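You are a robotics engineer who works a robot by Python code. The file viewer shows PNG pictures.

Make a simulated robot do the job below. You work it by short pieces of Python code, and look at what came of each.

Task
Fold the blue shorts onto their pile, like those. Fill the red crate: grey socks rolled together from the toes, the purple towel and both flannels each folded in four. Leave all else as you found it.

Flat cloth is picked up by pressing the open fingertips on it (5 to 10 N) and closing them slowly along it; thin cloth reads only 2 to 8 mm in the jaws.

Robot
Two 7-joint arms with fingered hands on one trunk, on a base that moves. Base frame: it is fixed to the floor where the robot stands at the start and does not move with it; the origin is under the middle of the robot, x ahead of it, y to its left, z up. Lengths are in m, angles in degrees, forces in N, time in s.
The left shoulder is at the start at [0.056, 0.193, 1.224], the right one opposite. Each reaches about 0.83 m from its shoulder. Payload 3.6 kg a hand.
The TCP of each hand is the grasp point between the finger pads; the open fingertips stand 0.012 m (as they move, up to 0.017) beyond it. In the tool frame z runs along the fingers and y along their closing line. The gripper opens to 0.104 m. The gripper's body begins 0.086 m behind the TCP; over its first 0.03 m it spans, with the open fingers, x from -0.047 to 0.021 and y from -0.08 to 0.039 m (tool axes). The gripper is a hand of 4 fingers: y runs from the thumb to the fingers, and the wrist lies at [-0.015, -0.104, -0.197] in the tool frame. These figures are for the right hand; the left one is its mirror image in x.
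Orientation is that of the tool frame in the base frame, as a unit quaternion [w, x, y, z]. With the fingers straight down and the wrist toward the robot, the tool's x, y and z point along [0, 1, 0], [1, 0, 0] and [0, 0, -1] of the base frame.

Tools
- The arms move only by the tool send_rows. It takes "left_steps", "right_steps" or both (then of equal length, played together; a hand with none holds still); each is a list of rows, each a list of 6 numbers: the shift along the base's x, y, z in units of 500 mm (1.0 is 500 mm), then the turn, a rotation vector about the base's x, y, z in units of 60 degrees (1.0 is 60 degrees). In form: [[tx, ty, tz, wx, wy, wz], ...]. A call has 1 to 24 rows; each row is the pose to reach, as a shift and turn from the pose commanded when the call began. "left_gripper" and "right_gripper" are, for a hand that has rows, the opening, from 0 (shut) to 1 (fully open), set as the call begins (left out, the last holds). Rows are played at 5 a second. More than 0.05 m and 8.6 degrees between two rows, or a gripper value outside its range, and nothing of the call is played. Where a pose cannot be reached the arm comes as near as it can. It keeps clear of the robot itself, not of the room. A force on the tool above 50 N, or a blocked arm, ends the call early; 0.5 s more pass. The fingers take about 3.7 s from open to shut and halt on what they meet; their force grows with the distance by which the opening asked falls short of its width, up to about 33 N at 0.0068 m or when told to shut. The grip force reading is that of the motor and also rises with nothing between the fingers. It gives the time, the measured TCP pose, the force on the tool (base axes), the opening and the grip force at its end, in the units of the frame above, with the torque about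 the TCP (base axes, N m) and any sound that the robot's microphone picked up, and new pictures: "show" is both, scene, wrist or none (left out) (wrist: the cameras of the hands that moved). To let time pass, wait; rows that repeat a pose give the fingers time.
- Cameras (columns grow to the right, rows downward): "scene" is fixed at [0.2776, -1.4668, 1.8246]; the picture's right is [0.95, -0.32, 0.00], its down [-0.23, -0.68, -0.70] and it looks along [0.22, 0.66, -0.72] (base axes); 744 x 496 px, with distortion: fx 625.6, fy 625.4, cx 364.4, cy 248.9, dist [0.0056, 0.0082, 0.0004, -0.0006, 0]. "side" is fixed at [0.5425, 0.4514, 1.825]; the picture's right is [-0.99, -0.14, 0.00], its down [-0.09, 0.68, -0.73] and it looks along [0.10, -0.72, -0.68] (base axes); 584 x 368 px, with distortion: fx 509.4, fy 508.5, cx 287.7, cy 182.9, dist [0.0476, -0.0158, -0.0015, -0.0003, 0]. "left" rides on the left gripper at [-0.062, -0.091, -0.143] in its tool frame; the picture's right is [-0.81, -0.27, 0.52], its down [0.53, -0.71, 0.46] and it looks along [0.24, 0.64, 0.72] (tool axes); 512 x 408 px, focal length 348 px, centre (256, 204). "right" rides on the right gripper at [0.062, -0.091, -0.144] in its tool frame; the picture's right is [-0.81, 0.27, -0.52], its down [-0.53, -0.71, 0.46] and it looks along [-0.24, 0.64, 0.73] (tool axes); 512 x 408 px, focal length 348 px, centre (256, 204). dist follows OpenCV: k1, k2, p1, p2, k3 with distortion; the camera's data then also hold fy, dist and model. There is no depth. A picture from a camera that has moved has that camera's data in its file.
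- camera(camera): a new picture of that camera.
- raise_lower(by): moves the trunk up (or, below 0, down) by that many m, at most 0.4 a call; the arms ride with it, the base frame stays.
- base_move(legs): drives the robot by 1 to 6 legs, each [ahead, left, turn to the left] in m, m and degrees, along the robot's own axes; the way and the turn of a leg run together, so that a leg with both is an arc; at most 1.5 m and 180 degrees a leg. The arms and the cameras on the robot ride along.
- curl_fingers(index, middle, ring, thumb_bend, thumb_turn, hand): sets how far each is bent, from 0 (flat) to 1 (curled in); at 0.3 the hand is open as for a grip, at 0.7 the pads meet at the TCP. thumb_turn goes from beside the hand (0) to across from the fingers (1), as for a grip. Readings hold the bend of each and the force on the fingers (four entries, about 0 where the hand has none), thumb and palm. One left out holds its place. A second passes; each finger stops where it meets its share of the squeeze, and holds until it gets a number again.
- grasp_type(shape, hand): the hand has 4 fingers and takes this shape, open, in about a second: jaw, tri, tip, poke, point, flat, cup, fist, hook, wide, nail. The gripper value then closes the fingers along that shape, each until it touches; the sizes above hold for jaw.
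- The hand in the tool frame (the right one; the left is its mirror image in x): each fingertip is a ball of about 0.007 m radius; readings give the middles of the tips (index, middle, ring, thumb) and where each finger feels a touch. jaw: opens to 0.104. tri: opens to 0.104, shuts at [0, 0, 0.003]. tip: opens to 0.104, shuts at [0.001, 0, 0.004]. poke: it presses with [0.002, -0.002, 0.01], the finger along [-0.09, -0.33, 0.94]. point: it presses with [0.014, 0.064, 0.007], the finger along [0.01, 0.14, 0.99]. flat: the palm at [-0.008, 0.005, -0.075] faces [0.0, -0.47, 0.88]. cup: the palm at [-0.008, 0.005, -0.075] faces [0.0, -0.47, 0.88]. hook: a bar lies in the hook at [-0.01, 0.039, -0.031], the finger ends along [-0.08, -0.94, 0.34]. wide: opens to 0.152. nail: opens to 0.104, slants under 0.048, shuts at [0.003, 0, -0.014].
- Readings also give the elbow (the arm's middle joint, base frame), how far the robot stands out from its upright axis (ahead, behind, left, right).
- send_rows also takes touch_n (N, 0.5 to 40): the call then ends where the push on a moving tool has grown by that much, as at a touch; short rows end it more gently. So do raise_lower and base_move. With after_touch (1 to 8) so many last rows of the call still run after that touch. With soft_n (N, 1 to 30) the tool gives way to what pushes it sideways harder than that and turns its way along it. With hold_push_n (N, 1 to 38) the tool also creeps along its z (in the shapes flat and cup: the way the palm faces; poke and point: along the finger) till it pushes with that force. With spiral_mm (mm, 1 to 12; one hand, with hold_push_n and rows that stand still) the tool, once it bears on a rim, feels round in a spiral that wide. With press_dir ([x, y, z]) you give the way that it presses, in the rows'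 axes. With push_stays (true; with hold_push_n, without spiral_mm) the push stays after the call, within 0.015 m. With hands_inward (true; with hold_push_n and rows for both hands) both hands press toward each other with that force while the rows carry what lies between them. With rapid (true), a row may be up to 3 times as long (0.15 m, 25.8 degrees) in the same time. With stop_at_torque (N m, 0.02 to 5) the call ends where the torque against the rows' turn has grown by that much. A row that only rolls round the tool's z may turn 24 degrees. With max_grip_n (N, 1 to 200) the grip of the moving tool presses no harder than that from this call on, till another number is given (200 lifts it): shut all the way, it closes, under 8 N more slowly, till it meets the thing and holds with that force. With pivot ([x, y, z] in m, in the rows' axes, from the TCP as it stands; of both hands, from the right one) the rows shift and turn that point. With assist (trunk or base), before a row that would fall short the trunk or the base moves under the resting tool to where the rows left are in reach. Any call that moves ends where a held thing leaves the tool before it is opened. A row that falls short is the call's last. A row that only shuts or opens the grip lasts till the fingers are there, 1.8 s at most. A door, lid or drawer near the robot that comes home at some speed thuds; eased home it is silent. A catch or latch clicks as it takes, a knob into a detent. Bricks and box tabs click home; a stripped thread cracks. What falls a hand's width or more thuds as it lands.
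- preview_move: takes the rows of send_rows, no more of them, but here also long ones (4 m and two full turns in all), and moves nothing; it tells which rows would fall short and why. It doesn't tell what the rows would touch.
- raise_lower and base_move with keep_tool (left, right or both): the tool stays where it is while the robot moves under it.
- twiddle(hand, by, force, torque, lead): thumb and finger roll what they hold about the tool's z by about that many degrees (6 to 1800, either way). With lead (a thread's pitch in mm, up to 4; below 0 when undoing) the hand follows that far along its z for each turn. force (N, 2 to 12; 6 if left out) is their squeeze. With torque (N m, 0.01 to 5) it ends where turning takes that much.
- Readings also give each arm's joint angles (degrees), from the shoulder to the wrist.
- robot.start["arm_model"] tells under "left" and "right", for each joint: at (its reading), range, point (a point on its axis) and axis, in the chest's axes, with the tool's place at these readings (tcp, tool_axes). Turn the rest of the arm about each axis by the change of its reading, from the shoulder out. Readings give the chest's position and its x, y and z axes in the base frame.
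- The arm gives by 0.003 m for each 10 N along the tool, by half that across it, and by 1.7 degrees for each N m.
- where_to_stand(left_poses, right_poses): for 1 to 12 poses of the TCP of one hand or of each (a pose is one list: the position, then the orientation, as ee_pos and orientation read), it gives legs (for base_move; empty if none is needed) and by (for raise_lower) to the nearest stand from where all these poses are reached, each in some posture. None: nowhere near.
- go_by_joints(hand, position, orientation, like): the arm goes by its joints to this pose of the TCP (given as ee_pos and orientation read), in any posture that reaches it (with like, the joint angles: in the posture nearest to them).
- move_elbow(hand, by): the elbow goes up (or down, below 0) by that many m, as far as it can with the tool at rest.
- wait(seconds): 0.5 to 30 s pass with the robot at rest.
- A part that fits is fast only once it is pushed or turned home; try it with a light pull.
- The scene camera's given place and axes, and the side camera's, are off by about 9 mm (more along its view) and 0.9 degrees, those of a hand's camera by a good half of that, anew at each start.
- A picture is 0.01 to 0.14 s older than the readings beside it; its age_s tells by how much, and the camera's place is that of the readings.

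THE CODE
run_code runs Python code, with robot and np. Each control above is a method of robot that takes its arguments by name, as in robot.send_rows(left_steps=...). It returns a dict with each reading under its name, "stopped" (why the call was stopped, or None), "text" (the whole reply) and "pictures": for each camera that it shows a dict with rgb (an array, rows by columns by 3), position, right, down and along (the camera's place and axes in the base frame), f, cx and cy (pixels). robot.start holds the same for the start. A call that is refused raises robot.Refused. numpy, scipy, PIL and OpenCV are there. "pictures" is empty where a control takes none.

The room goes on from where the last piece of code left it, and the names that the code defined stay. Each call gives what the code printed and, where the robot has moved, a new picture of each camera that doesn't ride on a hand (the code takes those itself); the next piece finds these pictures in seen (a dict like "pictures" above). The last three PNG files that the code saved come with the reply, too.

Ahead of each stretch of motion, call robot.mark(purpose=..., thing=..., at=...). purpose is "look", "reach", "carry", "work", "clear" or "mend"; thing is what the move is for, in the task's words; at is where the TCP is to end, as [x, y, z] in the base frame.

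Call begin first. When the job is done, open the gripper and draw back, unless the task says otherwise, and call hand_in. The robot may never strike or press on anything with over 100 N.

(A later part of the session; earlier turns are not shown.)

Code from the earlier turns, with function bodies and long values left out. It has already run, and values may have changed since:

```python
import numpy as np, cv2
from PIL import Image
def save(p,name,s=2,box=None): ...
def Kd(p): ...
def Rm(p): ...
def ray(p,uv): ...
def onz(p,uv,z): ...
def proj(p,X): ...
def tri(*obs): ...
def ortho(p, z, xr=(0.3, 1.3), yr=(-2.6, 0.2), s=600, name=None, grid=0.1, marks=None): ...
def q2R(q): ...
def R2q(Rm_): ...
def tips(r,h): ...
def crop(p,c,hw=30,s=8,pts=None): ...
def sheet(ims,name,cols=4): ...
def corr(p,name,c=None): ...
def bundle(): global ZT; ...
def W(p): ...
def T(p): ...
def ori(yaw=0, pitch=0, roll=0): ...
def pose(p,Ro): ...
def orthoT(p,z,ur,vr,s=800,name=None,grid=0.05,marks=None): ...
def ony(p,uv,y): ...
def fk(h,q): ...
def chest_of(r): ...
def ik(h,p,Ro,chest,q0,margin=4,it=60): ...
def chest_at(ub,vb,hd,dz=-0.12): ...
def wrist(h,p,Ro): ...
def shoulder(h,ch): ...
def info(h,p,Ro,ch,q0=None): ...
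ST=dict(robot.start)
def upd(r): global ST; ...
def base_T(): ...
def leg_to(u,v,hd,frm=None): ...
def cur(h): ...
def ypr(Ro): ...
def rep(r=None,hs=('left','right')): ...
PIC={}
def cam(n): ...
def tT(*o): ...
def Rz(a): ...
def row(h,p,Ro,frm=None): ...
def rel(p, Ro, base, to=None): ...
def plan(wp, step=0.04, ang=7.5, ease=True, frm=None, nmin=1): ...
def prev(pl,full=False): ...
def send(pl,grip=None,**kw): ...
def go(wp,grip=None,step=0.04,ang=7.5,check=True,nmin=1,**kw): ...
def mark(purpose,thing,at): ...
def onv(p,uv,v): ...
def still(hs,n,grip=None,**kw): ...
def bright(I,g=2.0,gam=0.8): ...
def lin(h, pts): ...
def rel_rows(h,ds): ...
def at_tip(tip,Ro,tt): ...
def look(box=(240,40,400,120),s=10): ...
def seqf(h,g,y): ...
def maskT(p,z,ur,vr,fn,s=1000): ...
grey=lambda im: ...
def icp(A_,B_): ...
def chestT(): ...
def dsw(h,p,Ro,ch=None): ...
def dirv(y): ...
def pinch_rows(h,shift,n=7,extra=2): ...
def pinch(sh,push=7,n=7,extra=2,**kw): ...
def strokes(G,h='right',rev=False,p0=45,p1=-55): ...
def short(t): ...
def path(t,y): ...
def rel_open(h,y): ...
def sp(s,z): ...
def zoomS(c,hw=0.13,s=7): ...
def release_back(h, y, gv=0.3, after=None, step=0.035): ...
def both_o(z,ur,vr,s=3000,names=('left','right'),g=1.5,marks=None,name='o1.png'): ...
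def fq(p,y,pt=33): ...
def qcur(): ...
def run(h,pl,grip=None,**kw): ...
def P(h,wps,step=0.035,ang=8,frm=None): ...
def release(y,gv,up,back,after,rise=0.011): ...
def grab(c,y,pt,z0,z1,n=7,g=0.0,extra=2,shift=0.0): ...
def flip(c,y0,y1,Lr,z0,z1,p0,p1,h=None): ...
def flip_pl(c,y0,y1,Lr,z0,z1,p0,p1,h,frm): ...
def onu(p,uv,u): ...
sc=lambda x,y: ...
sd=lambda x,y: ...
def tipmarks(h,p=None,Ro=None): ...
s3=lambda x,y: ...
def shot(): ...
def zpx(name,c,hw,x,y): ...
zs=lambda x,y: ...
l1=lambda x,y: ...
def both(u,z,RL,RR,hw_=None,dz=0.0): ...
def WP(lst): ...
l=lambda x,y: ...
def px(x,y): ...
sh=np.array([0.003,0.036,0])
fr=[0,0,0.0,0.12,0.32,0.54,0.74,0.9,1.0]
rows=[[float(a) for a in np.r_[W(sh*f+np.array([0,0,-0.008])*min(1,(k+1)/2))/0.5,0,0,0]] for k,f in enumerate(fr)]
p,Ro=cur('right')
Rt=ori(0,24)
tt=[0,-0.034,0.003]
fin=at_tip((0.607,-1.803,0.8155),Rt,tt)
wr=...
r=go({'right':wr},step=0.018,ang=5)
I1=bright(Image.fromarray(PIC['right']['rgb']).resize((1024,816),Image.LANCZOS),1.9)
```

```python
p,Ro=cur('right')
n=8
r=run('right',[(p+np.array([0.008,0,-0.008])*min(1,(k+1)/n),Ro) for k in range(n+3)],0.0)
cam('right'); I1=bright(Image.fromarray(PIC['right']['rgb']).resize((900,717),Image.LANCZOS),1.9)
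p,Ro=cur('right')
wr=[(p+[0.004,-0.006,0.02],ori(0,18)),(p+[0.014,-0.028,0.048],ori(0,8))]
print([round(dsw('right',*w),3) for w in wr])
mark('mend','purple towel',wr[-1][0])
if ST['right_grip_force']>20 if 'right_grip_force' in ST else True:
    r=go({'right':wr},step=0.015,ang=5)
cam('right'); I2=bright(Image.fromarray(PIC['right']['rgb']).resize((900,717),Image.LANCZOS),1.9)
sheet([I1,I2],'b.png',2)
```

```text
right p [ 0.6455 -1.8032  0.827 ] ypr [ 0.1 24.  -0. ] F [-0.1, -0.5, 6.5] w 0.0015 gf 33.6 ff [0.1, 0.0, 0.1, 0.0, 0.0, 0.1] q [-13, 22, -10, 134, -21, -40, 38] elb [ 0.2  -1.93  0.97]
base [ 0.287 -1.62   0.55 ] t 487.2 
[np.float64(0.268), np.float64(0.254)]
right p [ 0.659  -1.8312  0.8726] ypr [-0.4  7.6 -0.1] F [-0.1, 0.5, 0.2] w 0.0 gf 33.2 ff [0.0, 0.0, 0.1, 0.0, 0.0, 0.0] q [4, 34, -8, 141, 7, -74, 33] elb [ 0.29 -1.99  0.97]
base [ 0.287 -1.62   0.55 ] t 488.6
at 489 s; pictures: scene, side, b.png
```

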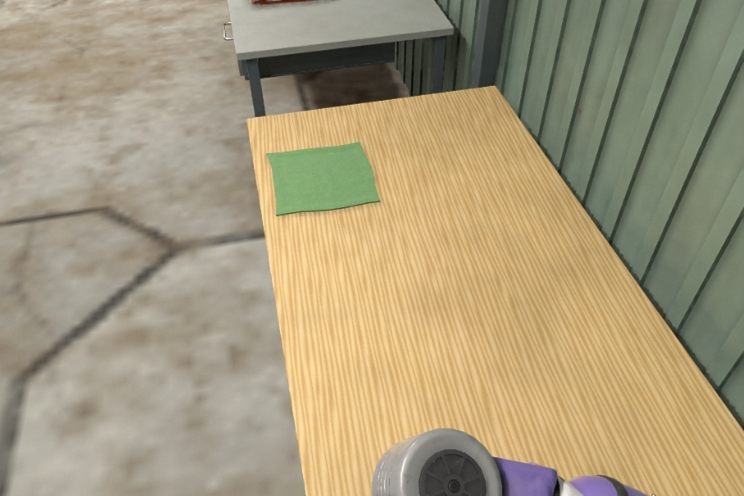

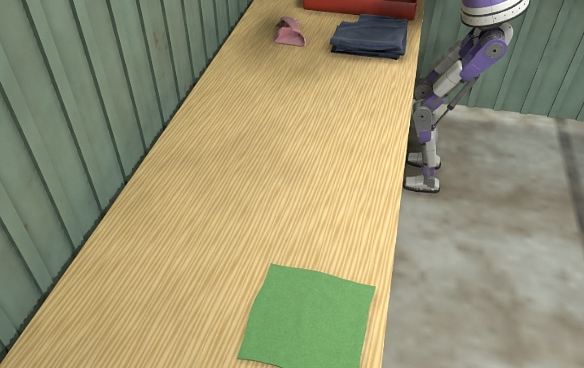

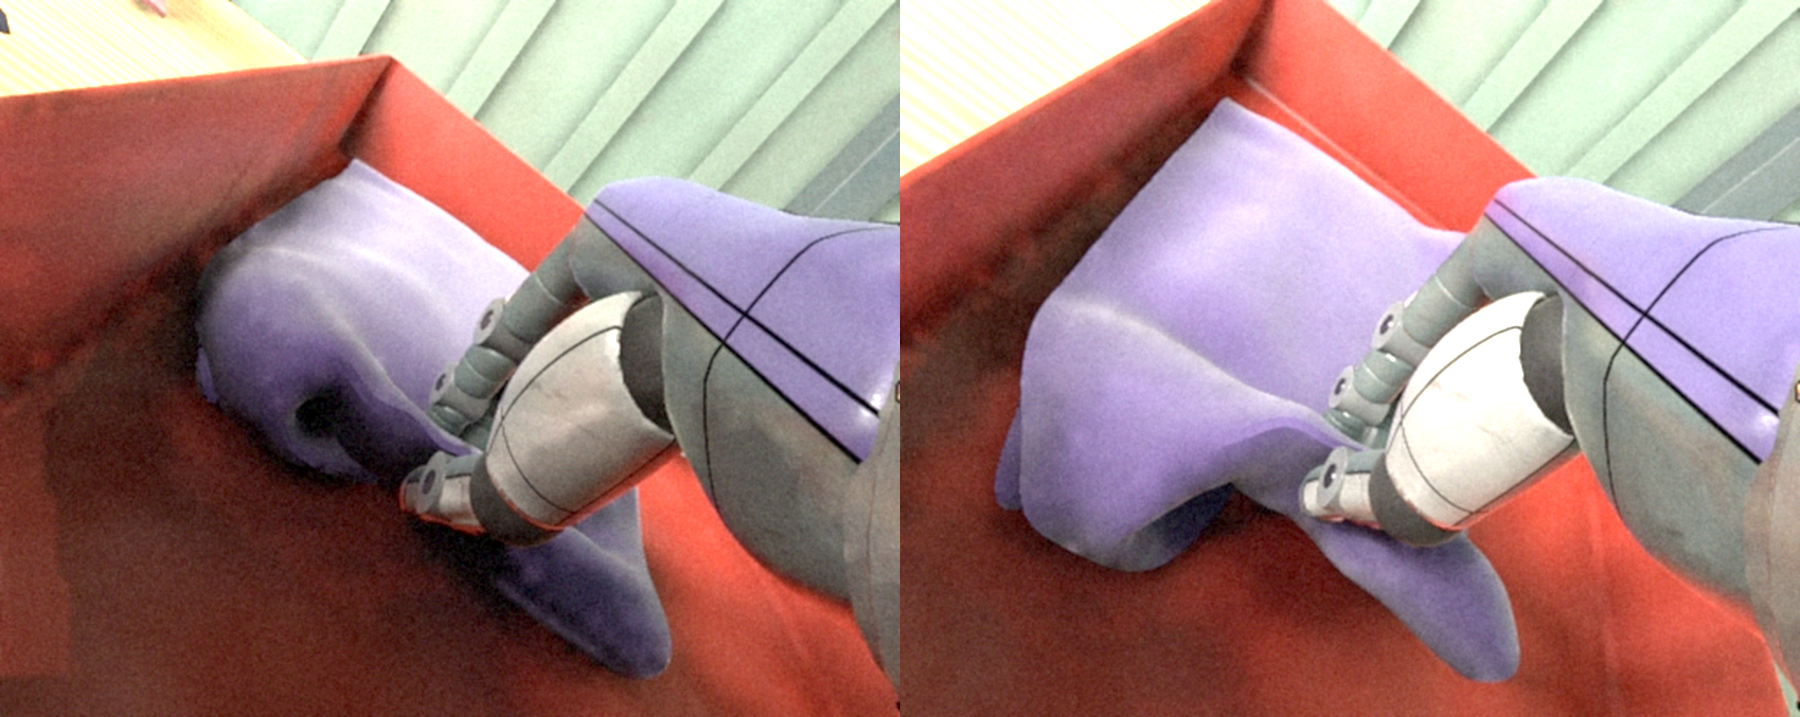

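```python
wr=[(np.array([0.668,-1.842,0.886]),ori(-5,-2,12)),(np.array([0.678,-1.85,0.895]),ori(-10,-12,24))]
print([round(dsw('right',*w),3) for w in wr]); print(prev(plan({'right':wr},0.015,5),True))
r=go({'right':wr},step=0.015,ang=6)
for n in ('left','right'): cam(n)
sheet([bright(Image.fromarray(PIC[n]['rgb']).resize((900,717),Image.LANCZOS),1.7) for n in ('left','right')],'b.png',2)
```

```text
[np.float64(0.278), np.float64(0.319)]
every row is in reach
right p [ 0.6773 -1.8499  0.8944] ypr [ -9.9 -11.7  24.1] F [-0.4, -0.1, 0.2] w 0.0 gf 32.8 ff [0.0, 0.0, 0.0, 0.0, 0.0, 0.0] q [13, 38, 8, 128, 50, -81, 35] elb [ 0.34 -2.01  0.98]
base [ 0.287 -1.62   0.55 ] t 491.1
at 491 s; pictures: scene, side, b.png
```

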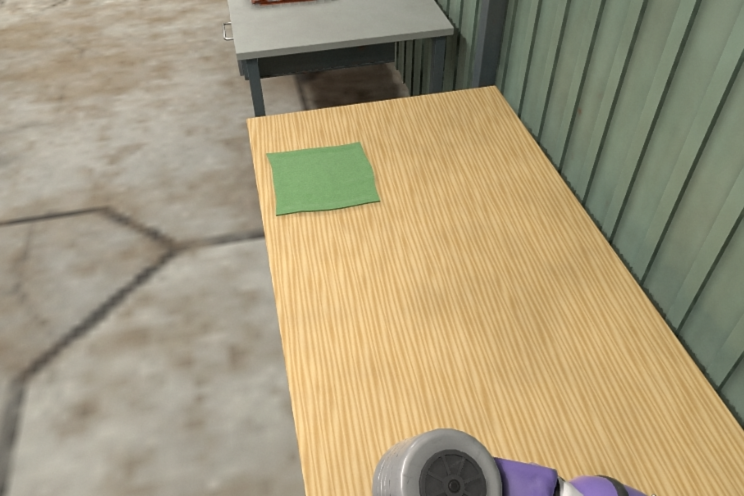

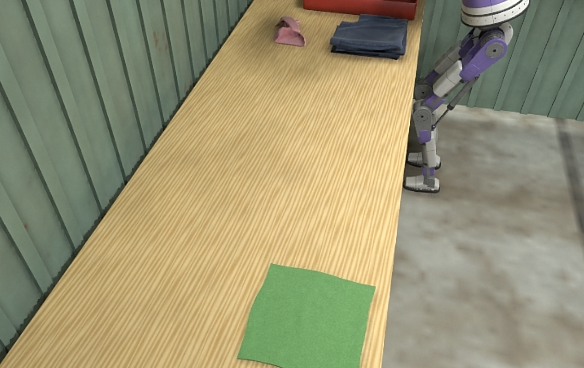

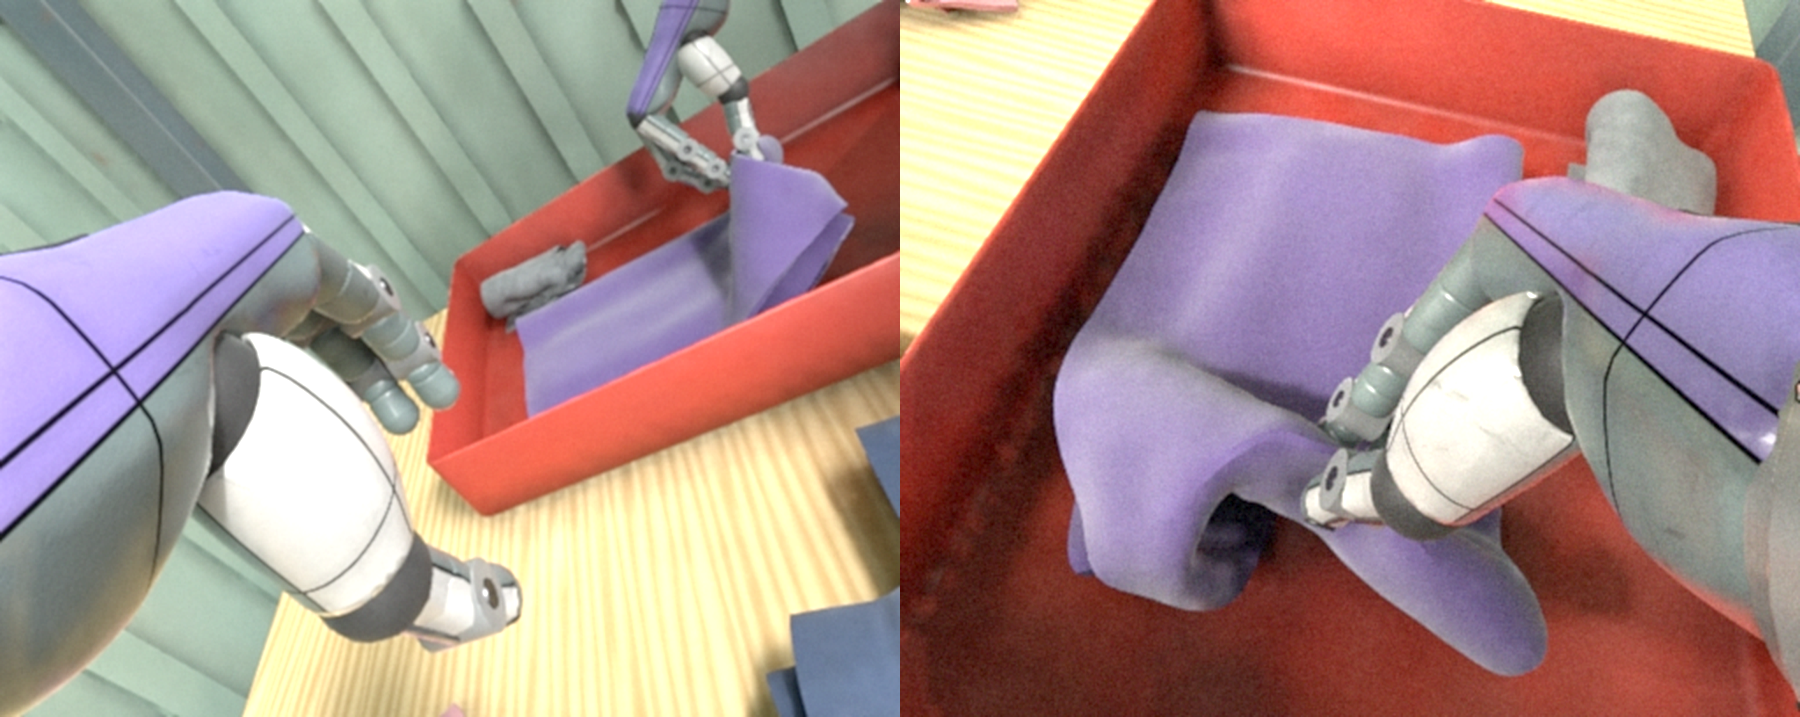

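```python
A=bright(Image.fromarray(PIC['left']['rgb']).crop((370,60,512,210)).resize((994,1050),Image.BICUBIC),1.7)
B=bright(Image.fromarray(PIC['right']['rgb']).crop((70,170,270,380)).resize((1000,1050),Image.BICUBIC),2.3)
sheet([A,B],'z.png',2)
L=PIC['left'];R_=PIC['right']
for nm,a,b in [('outer tip',(847,205),(1095,575)),('inner',(853,217),(1075,570)),('outer tip2',(847,205),(1200,608)),('kink',(818,173),(1200,500)),('kink2',(818,173),(1190,560))]:
    print(nm,tT((L,px(*a)),(R_,px(b[0]-900,b[1]))))
```

```text
outer tip (array([ 0.6316, -1.7825,  0.8681]), [[-0.8, 0.3], [-0.9, 1.4]])
inner (array([ 0.6324, -1.7743,  0.8628]), [[-0.6, 0.2], [-0.7, 1.1]])
outer tip2 (array([ 0.6285, -1.8122,  0.849 ]), [[-3.7, 1.1], [-4.0, 6.8]])
kink (array([ 0.6455, -1.8074,  0.8898]), [[-10.1, 2.2], [-12.4, 19.0]])
kink2 (array([ 0.6372, -1.8113,  0.8845]), [[-2.9, 0.8], [-3.5, 5.7]])
at 491 s; pictures: z.png
```

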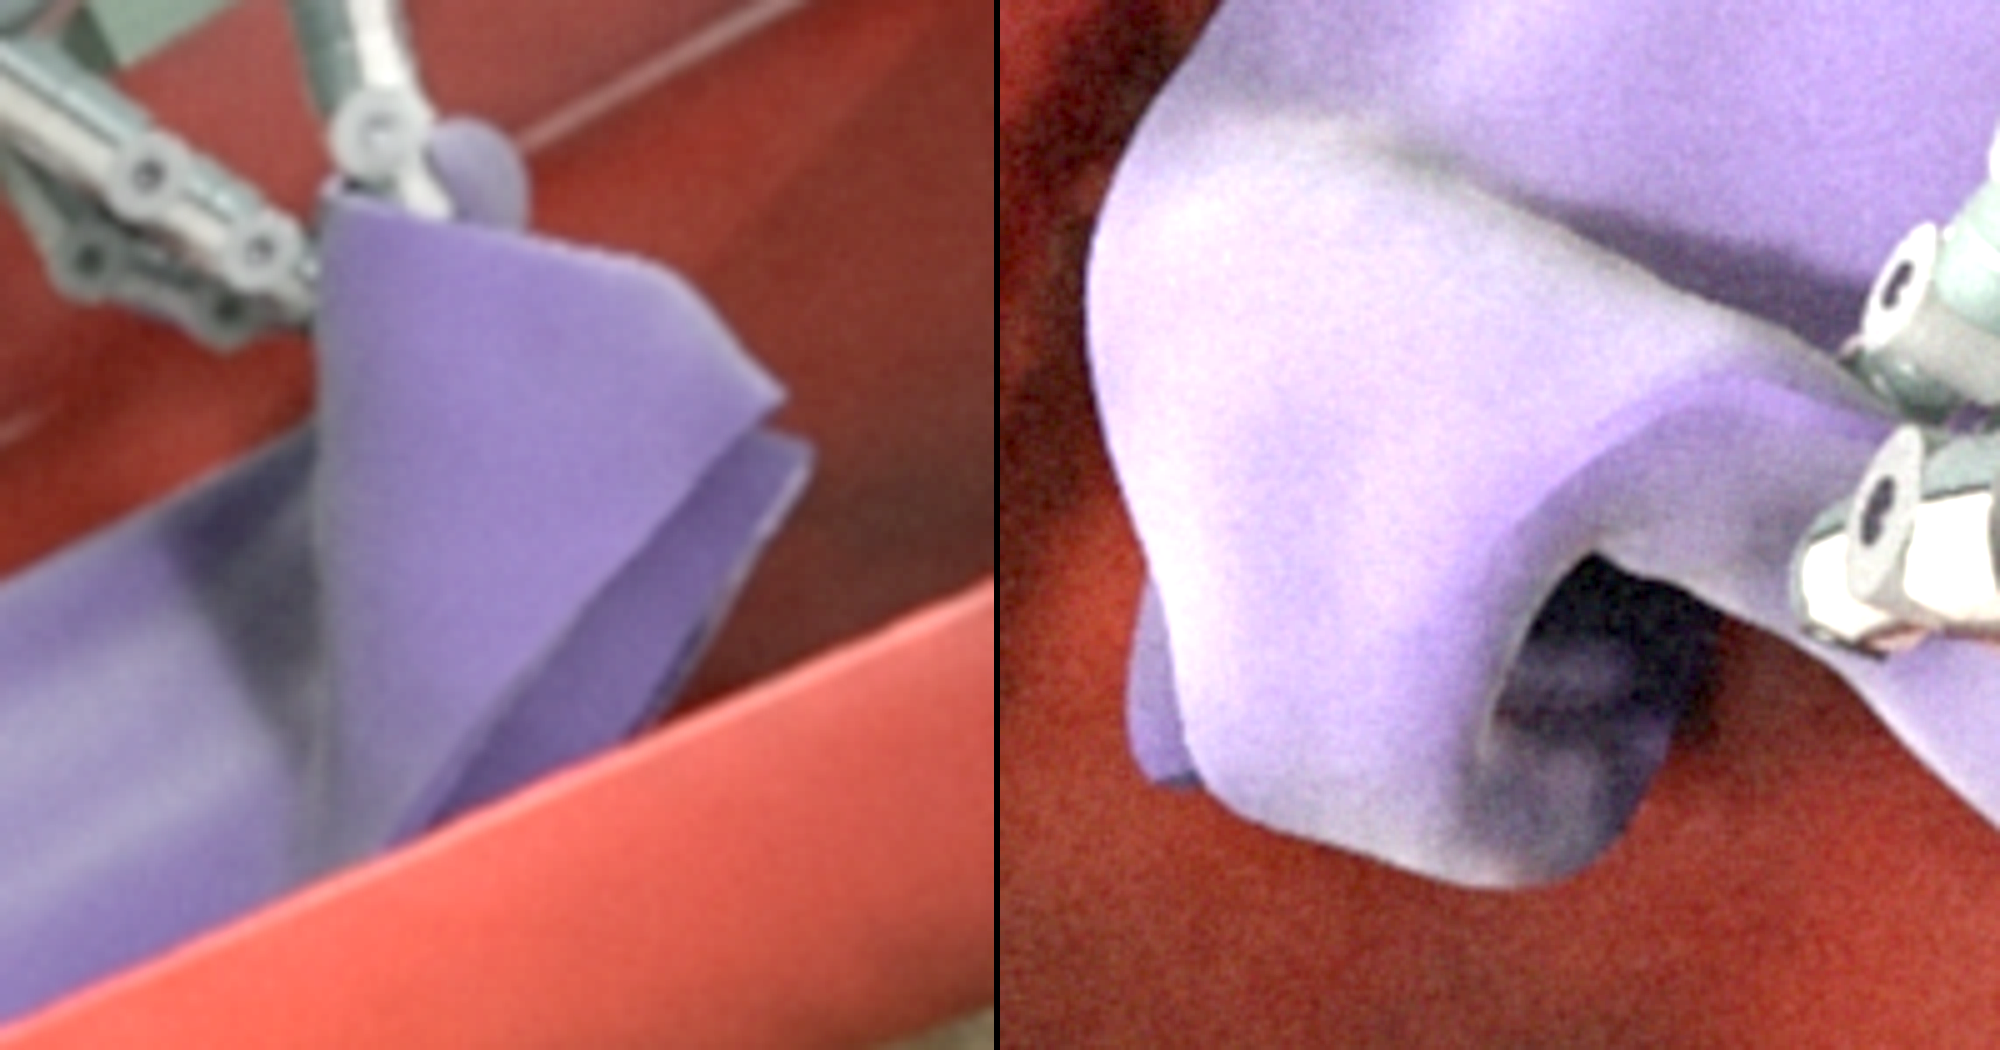

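```python
wr=[(np.array([0.70,-1.85,0.94]),ori(-10,-12,22)),(np.array([0.745,-1.845,0.99]),ori(-8,-12,18)),(np.array([0.79,-1.84,1.02]),ori(-6,-12,15))]
print([round(dsw('right',*w),3) for w in wr]); print(prev(plan({'right':wr},0.02,5),True))
mark('mend','purple towel',wr[-1][0])
r=go({'right':wr},step=0.025,ang=6)
for n in ('left','right'): cam(n)
sheet([bright(Image.fromarray(PIC[n]['rgb']).resize((900,717),Image.LANCZOS),1.6) for n in ('left','right')],'b.png',2)
bright(Image.fromarray(PIC['left']['rgb']).crop((230,20,450,270)).resize((880,1000),Image.BICUBIC),1.6).save('z.png')
```

```text
[np.float64(0.318), np.float64(0.347), np.float64(0.389)]
every row is in reach
right p [ 0.7901 -1.8391  1.0201] ypr [ -5.9 -12.   15.1] F [-0.7, -0.2, -0.1] w 0.0 gf 32.5 ff [0.0, 0.0, 0.0, 0.1, 0.1, 0.0] q [60, 42, -16, 111, 54, -100, 41] elb [ 0.51 -2.01  1.06]
base [ 0.287 -1.62   0.55 ] t 493.0
at 493 s; pictures: scene, side, b.png, z.png
```

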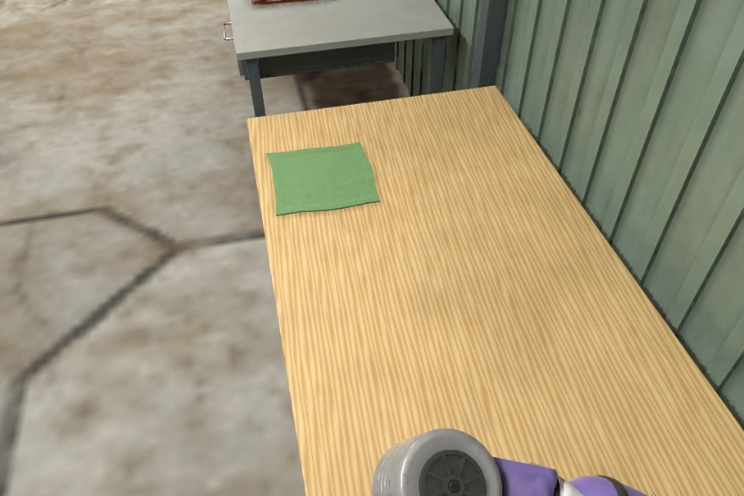

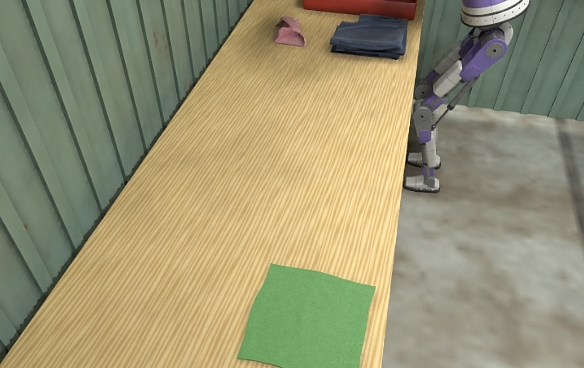

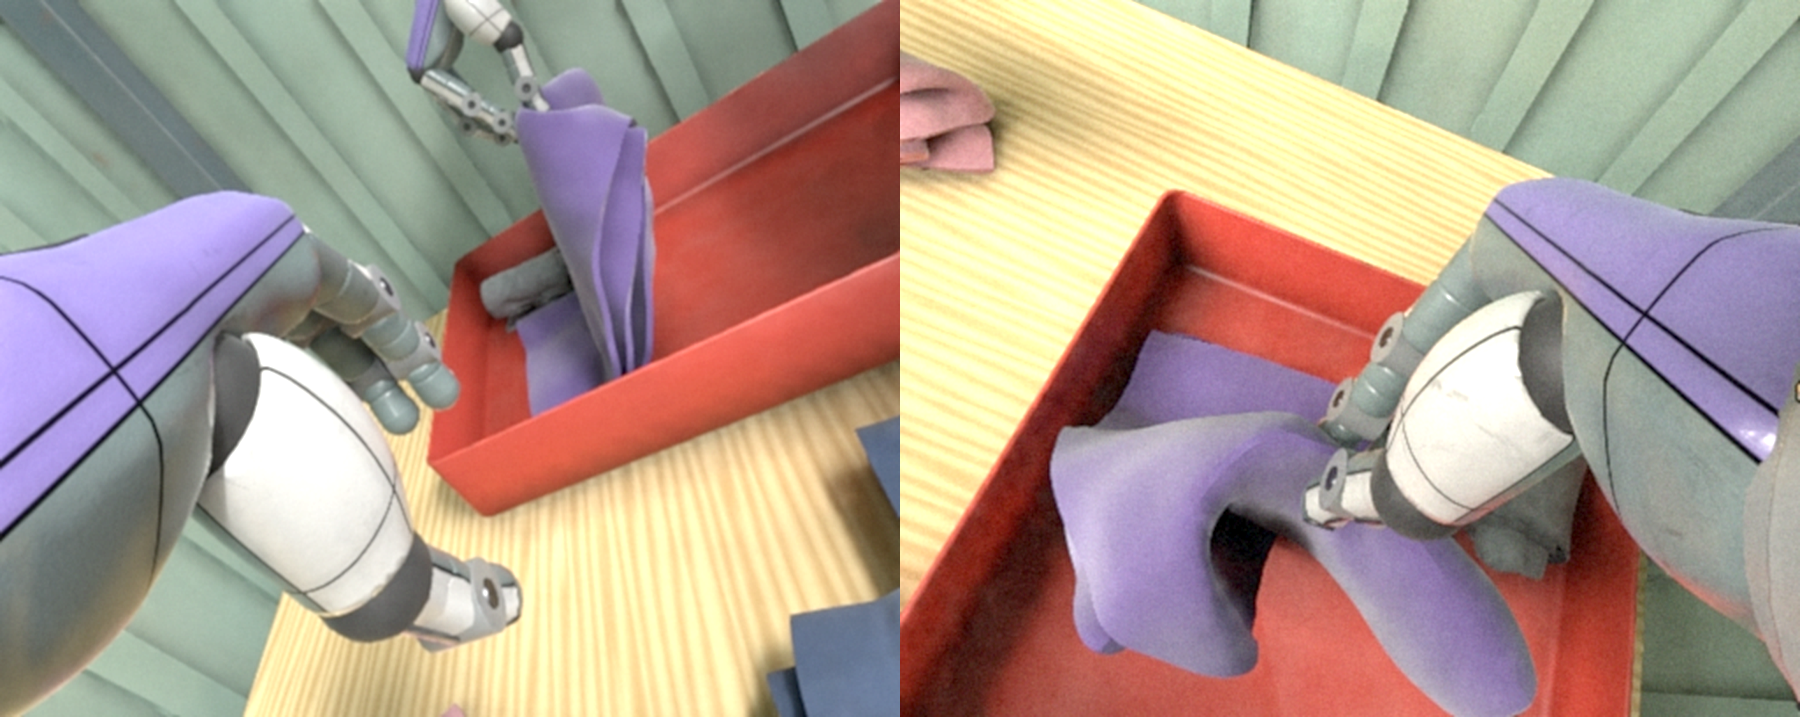

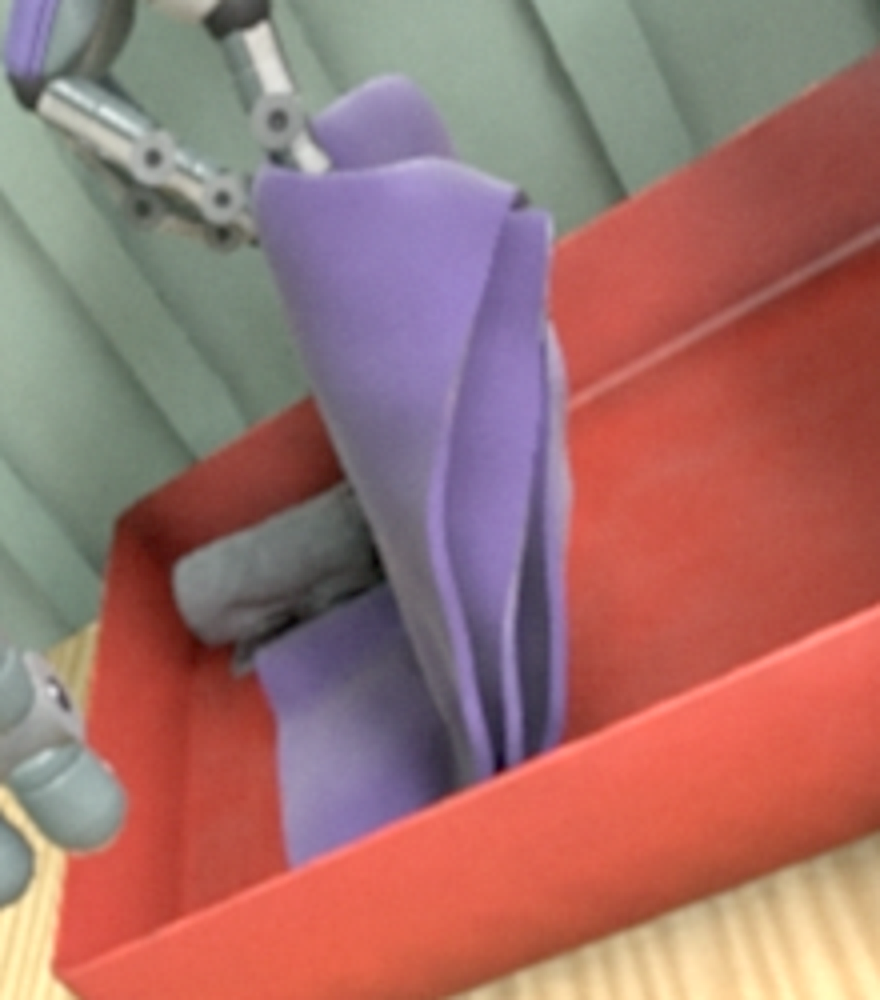

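```python
vv=-1.83
up=[(np.array([0.805,-1.835,1.08]),ori(-3,-2,7)),(np.array([0.79,vv,1.125]),ori(0,8,0))]
for bu in (0.12,0.16,0.20):
    B=(bu,-1.62,0.55)
    for top,pt in ((0.57,12),(0.57,0)):
        lay=[((top,vv,1.12),ori(0,pt)),((top+0.025,vv,1.085),ori(0,pt*0.8)),((0.66,vv,1.04),ori(0,5)),((0.74,vv,0.975),ori(0,2)),((0.80,vv,0.90),ori(0,0)),((0.83,vv,0.845),ori(0,0))]
        l2=[rel(a,b,B) for a,b in lay]
        pl=plan({'right':up+l2},0.04,7)
        print(bu,top,pt,[float(round(dsw('right',*w),3)) for w in l2],len(pl['right']),prev(pl,True)[:230])
```

```text
0.12 0.57 12 [0.26, 0.286, 0.363, 0.456, 0.535, 0.58] 16 every row is in reach
0.12 0.57 0 [0.304, 0.32, 0.363, 0.456, 0.535, 0.58] 16 every row is in reach
0.16 0.57 12 [0.222, 0.247, 0.323, 0.417, 0.497, 0.542] 17 right hand would fall short: row 7 (row 7: joint 4 at its end (1 is at the shoulder); short by 0.015 m and 0.0 degrees; another posture of the arm reaches the last pose; with assist the robot looks for a place from which the rows 
0.16 0.57 0 [0.266, 0.281, 0.323, 0.417, 0.497, 0.542] 17 every row is in reach
0.2 0.57 12 [0.184, 0.207, 0.283, 0.377, 0.458, 0.505] 18 right hand would fall short: row 7, 8, 9 (row 7: joint 4 at its end (1 is at the shoulder); short by 0.03 m and 1.0 degrees; another posture of the arm reaches the last pose; with assist the robot looks for a place from which the 
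0.2 0.57 0 [0.229, 0.242, 0.283, 0.377, 0.458, 0.505] 18 right hand would fall short: row 8 (row 8: joint 4 at its end (1 is at the shoulder); short by 0.02 m and 2.0 degrees; another posture of the arm reaches the last pose; with assist the robot looks for a place from which the rows a
at 494 s; pictures: scene, side
```

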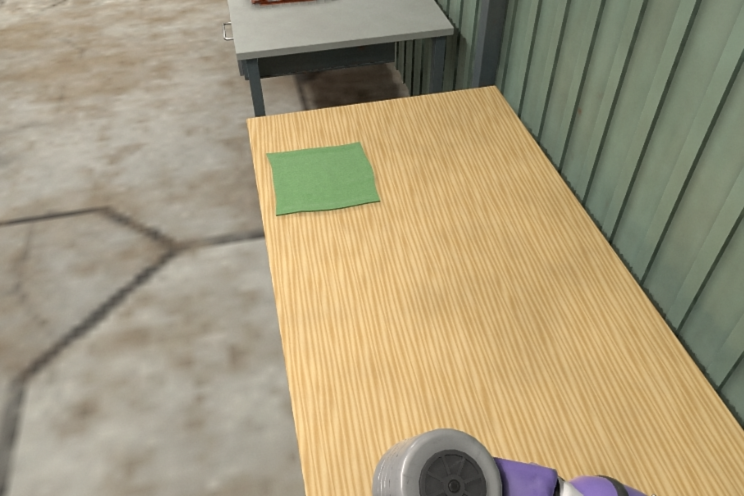

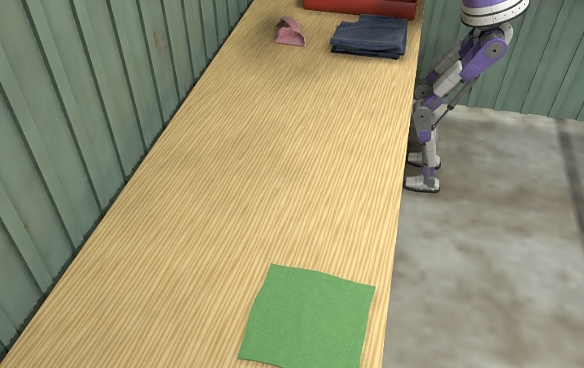

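```python
vv=-1.83
up=[(np.array([0.805,-1.836,1.08]),ori(-3,-6,8)),(np.array([0.775,vv,1.13]),ori(0,0,2)),(np.array([0.705,vv,1.135]),ori(0,0,0))]
print([float(round(dsw('right',*w),3)) for w in up])
mark('mend','purple towel',[0.575,vv,1.135])
r=go({'right':up},step=0.028,ang=6)
r=upd(robot.base_move(legs=[[-0.128,0,0]])); rep(r,['left','right']); print(r.get('stopped'))
for n in ('left','right'): cam(n)
sheet([bright(Image.fromarray(PIC[n]['rgb']).resize((900,717),Image.LANCZOS),1.5) for n in ('left','right')],'b.png',2)
```

```text
[0.385, 0.344, 0.279]
right p [ 0.705  -1.8303  1.1347] ypr [-0.2 -0.3  0.3] F [0.2, 0.0, -0.4] w 0.0 gf 32.7 ff [0.1, 0.0, 0.1, 0.0, 0.1, 0.0] q [91, 62, -40, 136, 70, -103, 61] elb [ 0.5  -2.08  1.19]
base [ 0.287 -1.62   0.55 ] t 496.3 
left p [ 0.6848 -1.4913  1.0397] ypr [-78.   20.3   0.1] F [0.1, 0.2, 0.3] w 0.0524 gf 0.1 ff [0.0, 0.1, 0.0, 0.0, 0.0, 0.0] q [-46, 130, 50, 91, -10, 41, 93] elb [ 0.42 -1.2   1.29]
right p [ 0.5807 -1.8317  1.135 ] ypr [-0.2 -0.2 -0.2] F [-0.3, 0.0, -0.5] w 0.0 gf 32.7 ff [0.0, 0.0, 0.1, 0.0, 0.0, 0.0] q [92, 62, -40, 136, 70, -104, 61] elb [ 0.38 -2.08  1.19]
base [ 0.164 -1.622  0.85 ] t 498.3 
None
at 499 s; pictures: scene, side, b.png
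```

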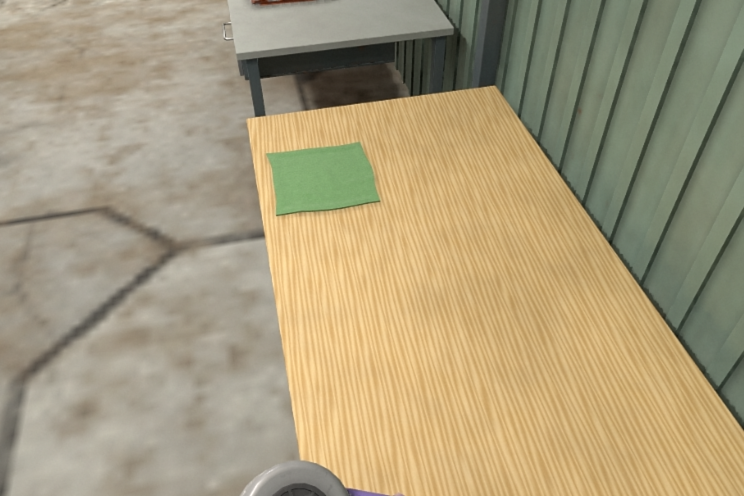

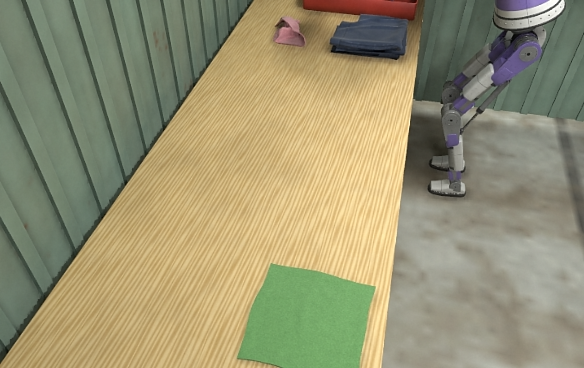

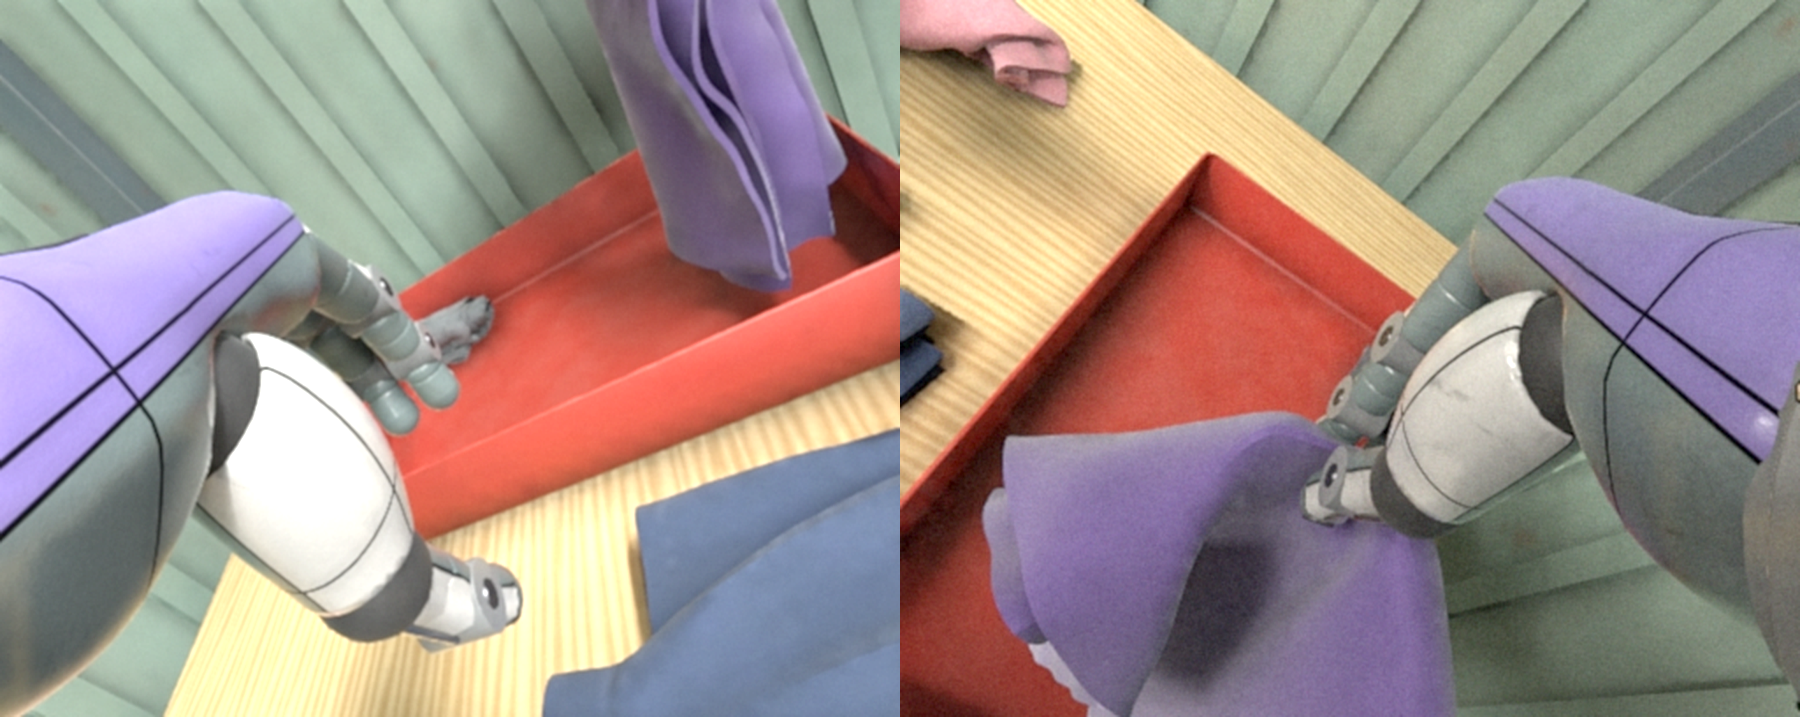

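```python
L=PIC['left']
for nm,xy,vs in [('far spine',(668,250),(-1.82,-1.85,-1.88)),('far mid',(722,270),(-1.79,-1.81,-1.83)),('far Lcorner',(785,288),(-1.74,-1.76,-1.78)),('near inner',(833,232),(-1.77,-1.8,-1.83)),('near outer',(845,165),(-1.8,-1.85,-1.9))]:
    print(nm,[onv(L,px(*xy),v).round(3).tolist() for v in vs])
print('near rim R',T(onz(L,px(830,115),0.881)).round(3),T(onz(L,px(899,160),0.881)).round(3))
for uu,pt in ((0.555,0),(0.555,-4),(0.545,-5)):
    print(uu,pt,dsw('right',np.array([uu,vv,1.115]),ori(0,pt)),prev(plan({'right':[((uu,vv,1.115),ori(0,pt))]},0.02,5))[:200])
for uu,pt in ((0.875,0),(0.89,5),(0.90,8),(0.91,10)): print(uu,pt,dsw('right',np.array([uu,vv,0.84]),ori(0,pt)))
```

```text
far spine [[0.619, -1.82, 0.88], [0.621, -1.85, 0.862], [0.622, -1.88, 0.845]]
far mid [[0.591, -1.79, 0.861], [0.591, -1.81, 0.847], [0.591, -1.83, 0.834]]
far Lcorner [[0.563, -1.74, 0.86], [0.561, -1.76, 0.844], [0.56, -1.78, 0.829]]
near inner [[0.521, -1.77, 0.863], [0.515, -1.8, 0.841], [0.51, -1.83, 0.82]]
near outer [[0.495, -1.8, 0.887], [0.483, -1.85, 0.857], [0.472, -1.9, 0.827]]
near rim R [ 0.473 -1.887  0.881] [ 0.47  -1.784  0.881]
0.555 0 0.24843126960612041 every row is in reach
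0.555 -4 0.26378689155065954 every row is in reach
0.545 -5 0.25836820976927716 every row is in reach
0.875 0 0.5841123533316257
0.89 5 0.585717333403988
0.9 8 0.588341309285951
0.91 10 0.5935159961807309
at 502 s; pictures: scene, side
```

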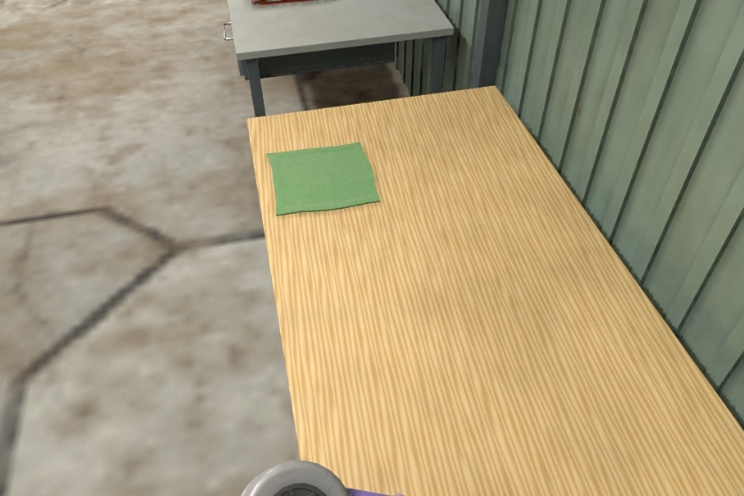

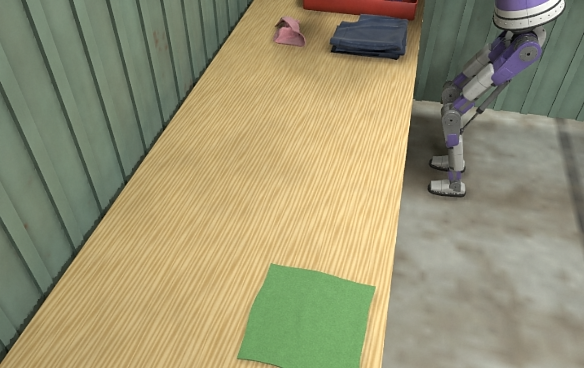

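```python
vv=-1.815
lay=[((0.558,-1.825,1.112),ori(0,-2)),((0.575,-1.82,1.084),ori(0,-1)),((0.62,vv,1.066),ori(0,0)),((0.68,vv,1.04),ori(0,0)),((0.75,vv,0.985),ori(0,0))]
print([float(round(dsw('right',np.array(w[0]),w[1]),3)) for w in lay])
mark('carry','purple towel',[0.90,vv,0.84])
r=go({'right':lay},step=0.02,ang=6)
for n in ('left','right'): cam(n)
sheet([bright(Image.fromarray(PIC[n]['rgb']).resize((900,717),Image.LANCZOS),1.5) for n in ('left','right')],'b.png',2)
```

```text
[0.257, 0.262, 0.299, 0.357, 0.429]
right p [ 0.7491 -1.8146  0.9847] ypr [ 0.2 -0.1 -0.1] F [-0.2, 0.4, 0.3] w 0.0 gf 33.1 ff [0.0, 0.0, 0.0, 0.0, 0.1, 0.0] q [81, 45, -55, 100, 44, -79, 46] elb [ 0.43 -2.01  1.12]
base [ 0.164 -1.622  0.85 ] t 505.4
at 506 s; pictures: scene, side, b.png
```

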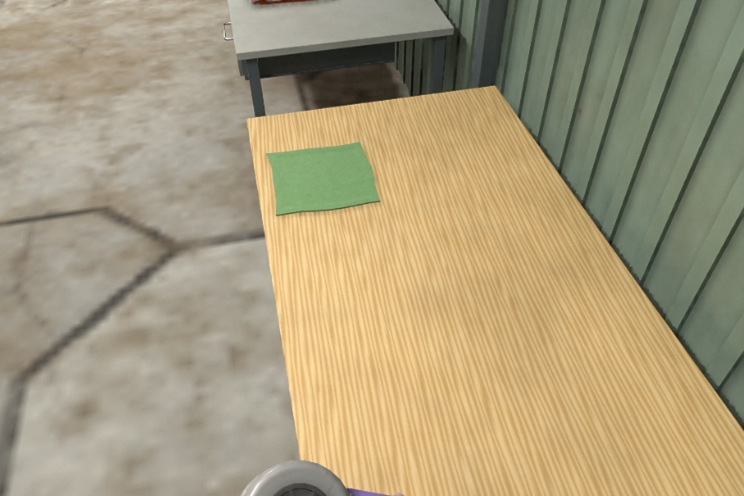

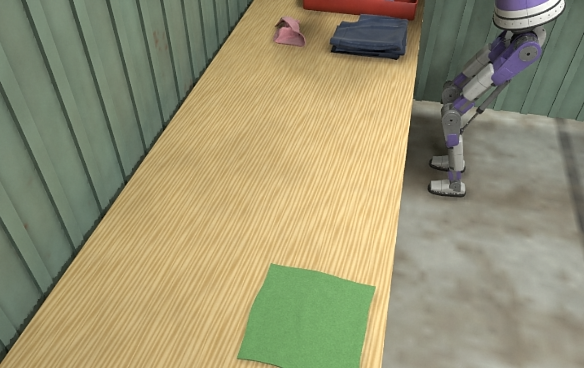

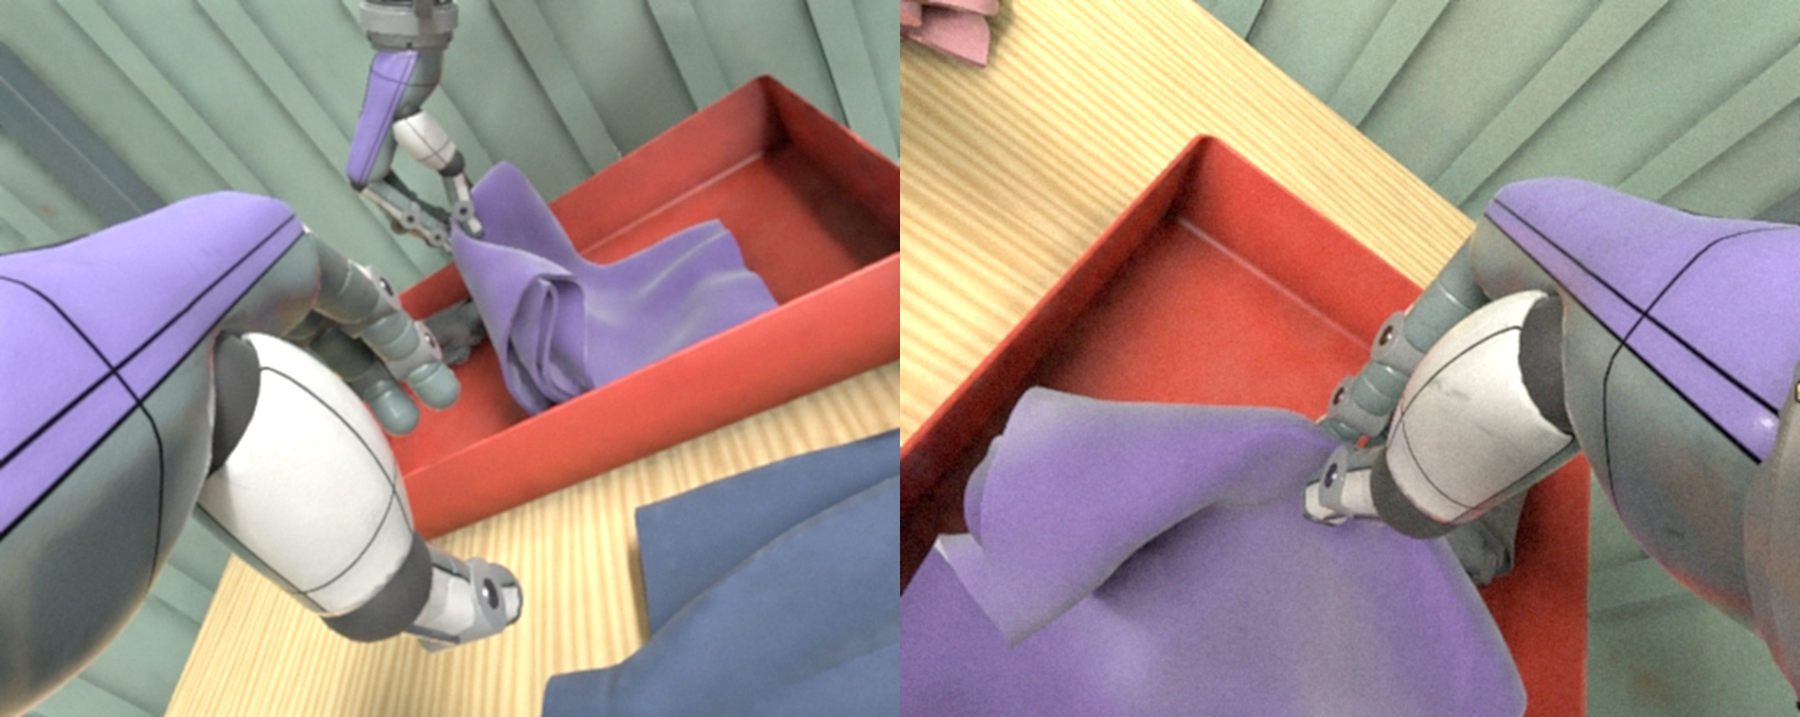

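```python
lay=[((0.81,vv,0.925),ori(0,0)),((0.855,vv,0.875),ori(0,0)),((0.875,vv,0.85),ori(0,0))]
print([float(round(dsw('right',np.array(w[0]),w[1]),3)) for w in lay])
r=go({'right':lay},step=0.02,ang=6)
for n in ('left','right'): cam(n)
sheet([bright(Image.fromarray(PIC[n]['rgb']).resize((900,717),Image.LANCZOS),1.5) for n in ('left','right')],'b.png',2)
```

```text
[0.499, 0.555, 0.582]
right p [ 0.8749 -1.8152  0.8501] ypr [ 0.2 -0.1 -0.1] F [-0.4, -0.3, 0.2] w 0.0 gf 33.5 ff [0.1, 0.0, 0.0, 0.0, 0.1, 0.0] q [84, 19, -57, 42, 42, -49, 22] elb [ 0.49 -1.89  1.1 ]
base [ 0.164 -1.622  0.85 ] t 508.3
at 508 s; pictures: scene, side, b.png
```

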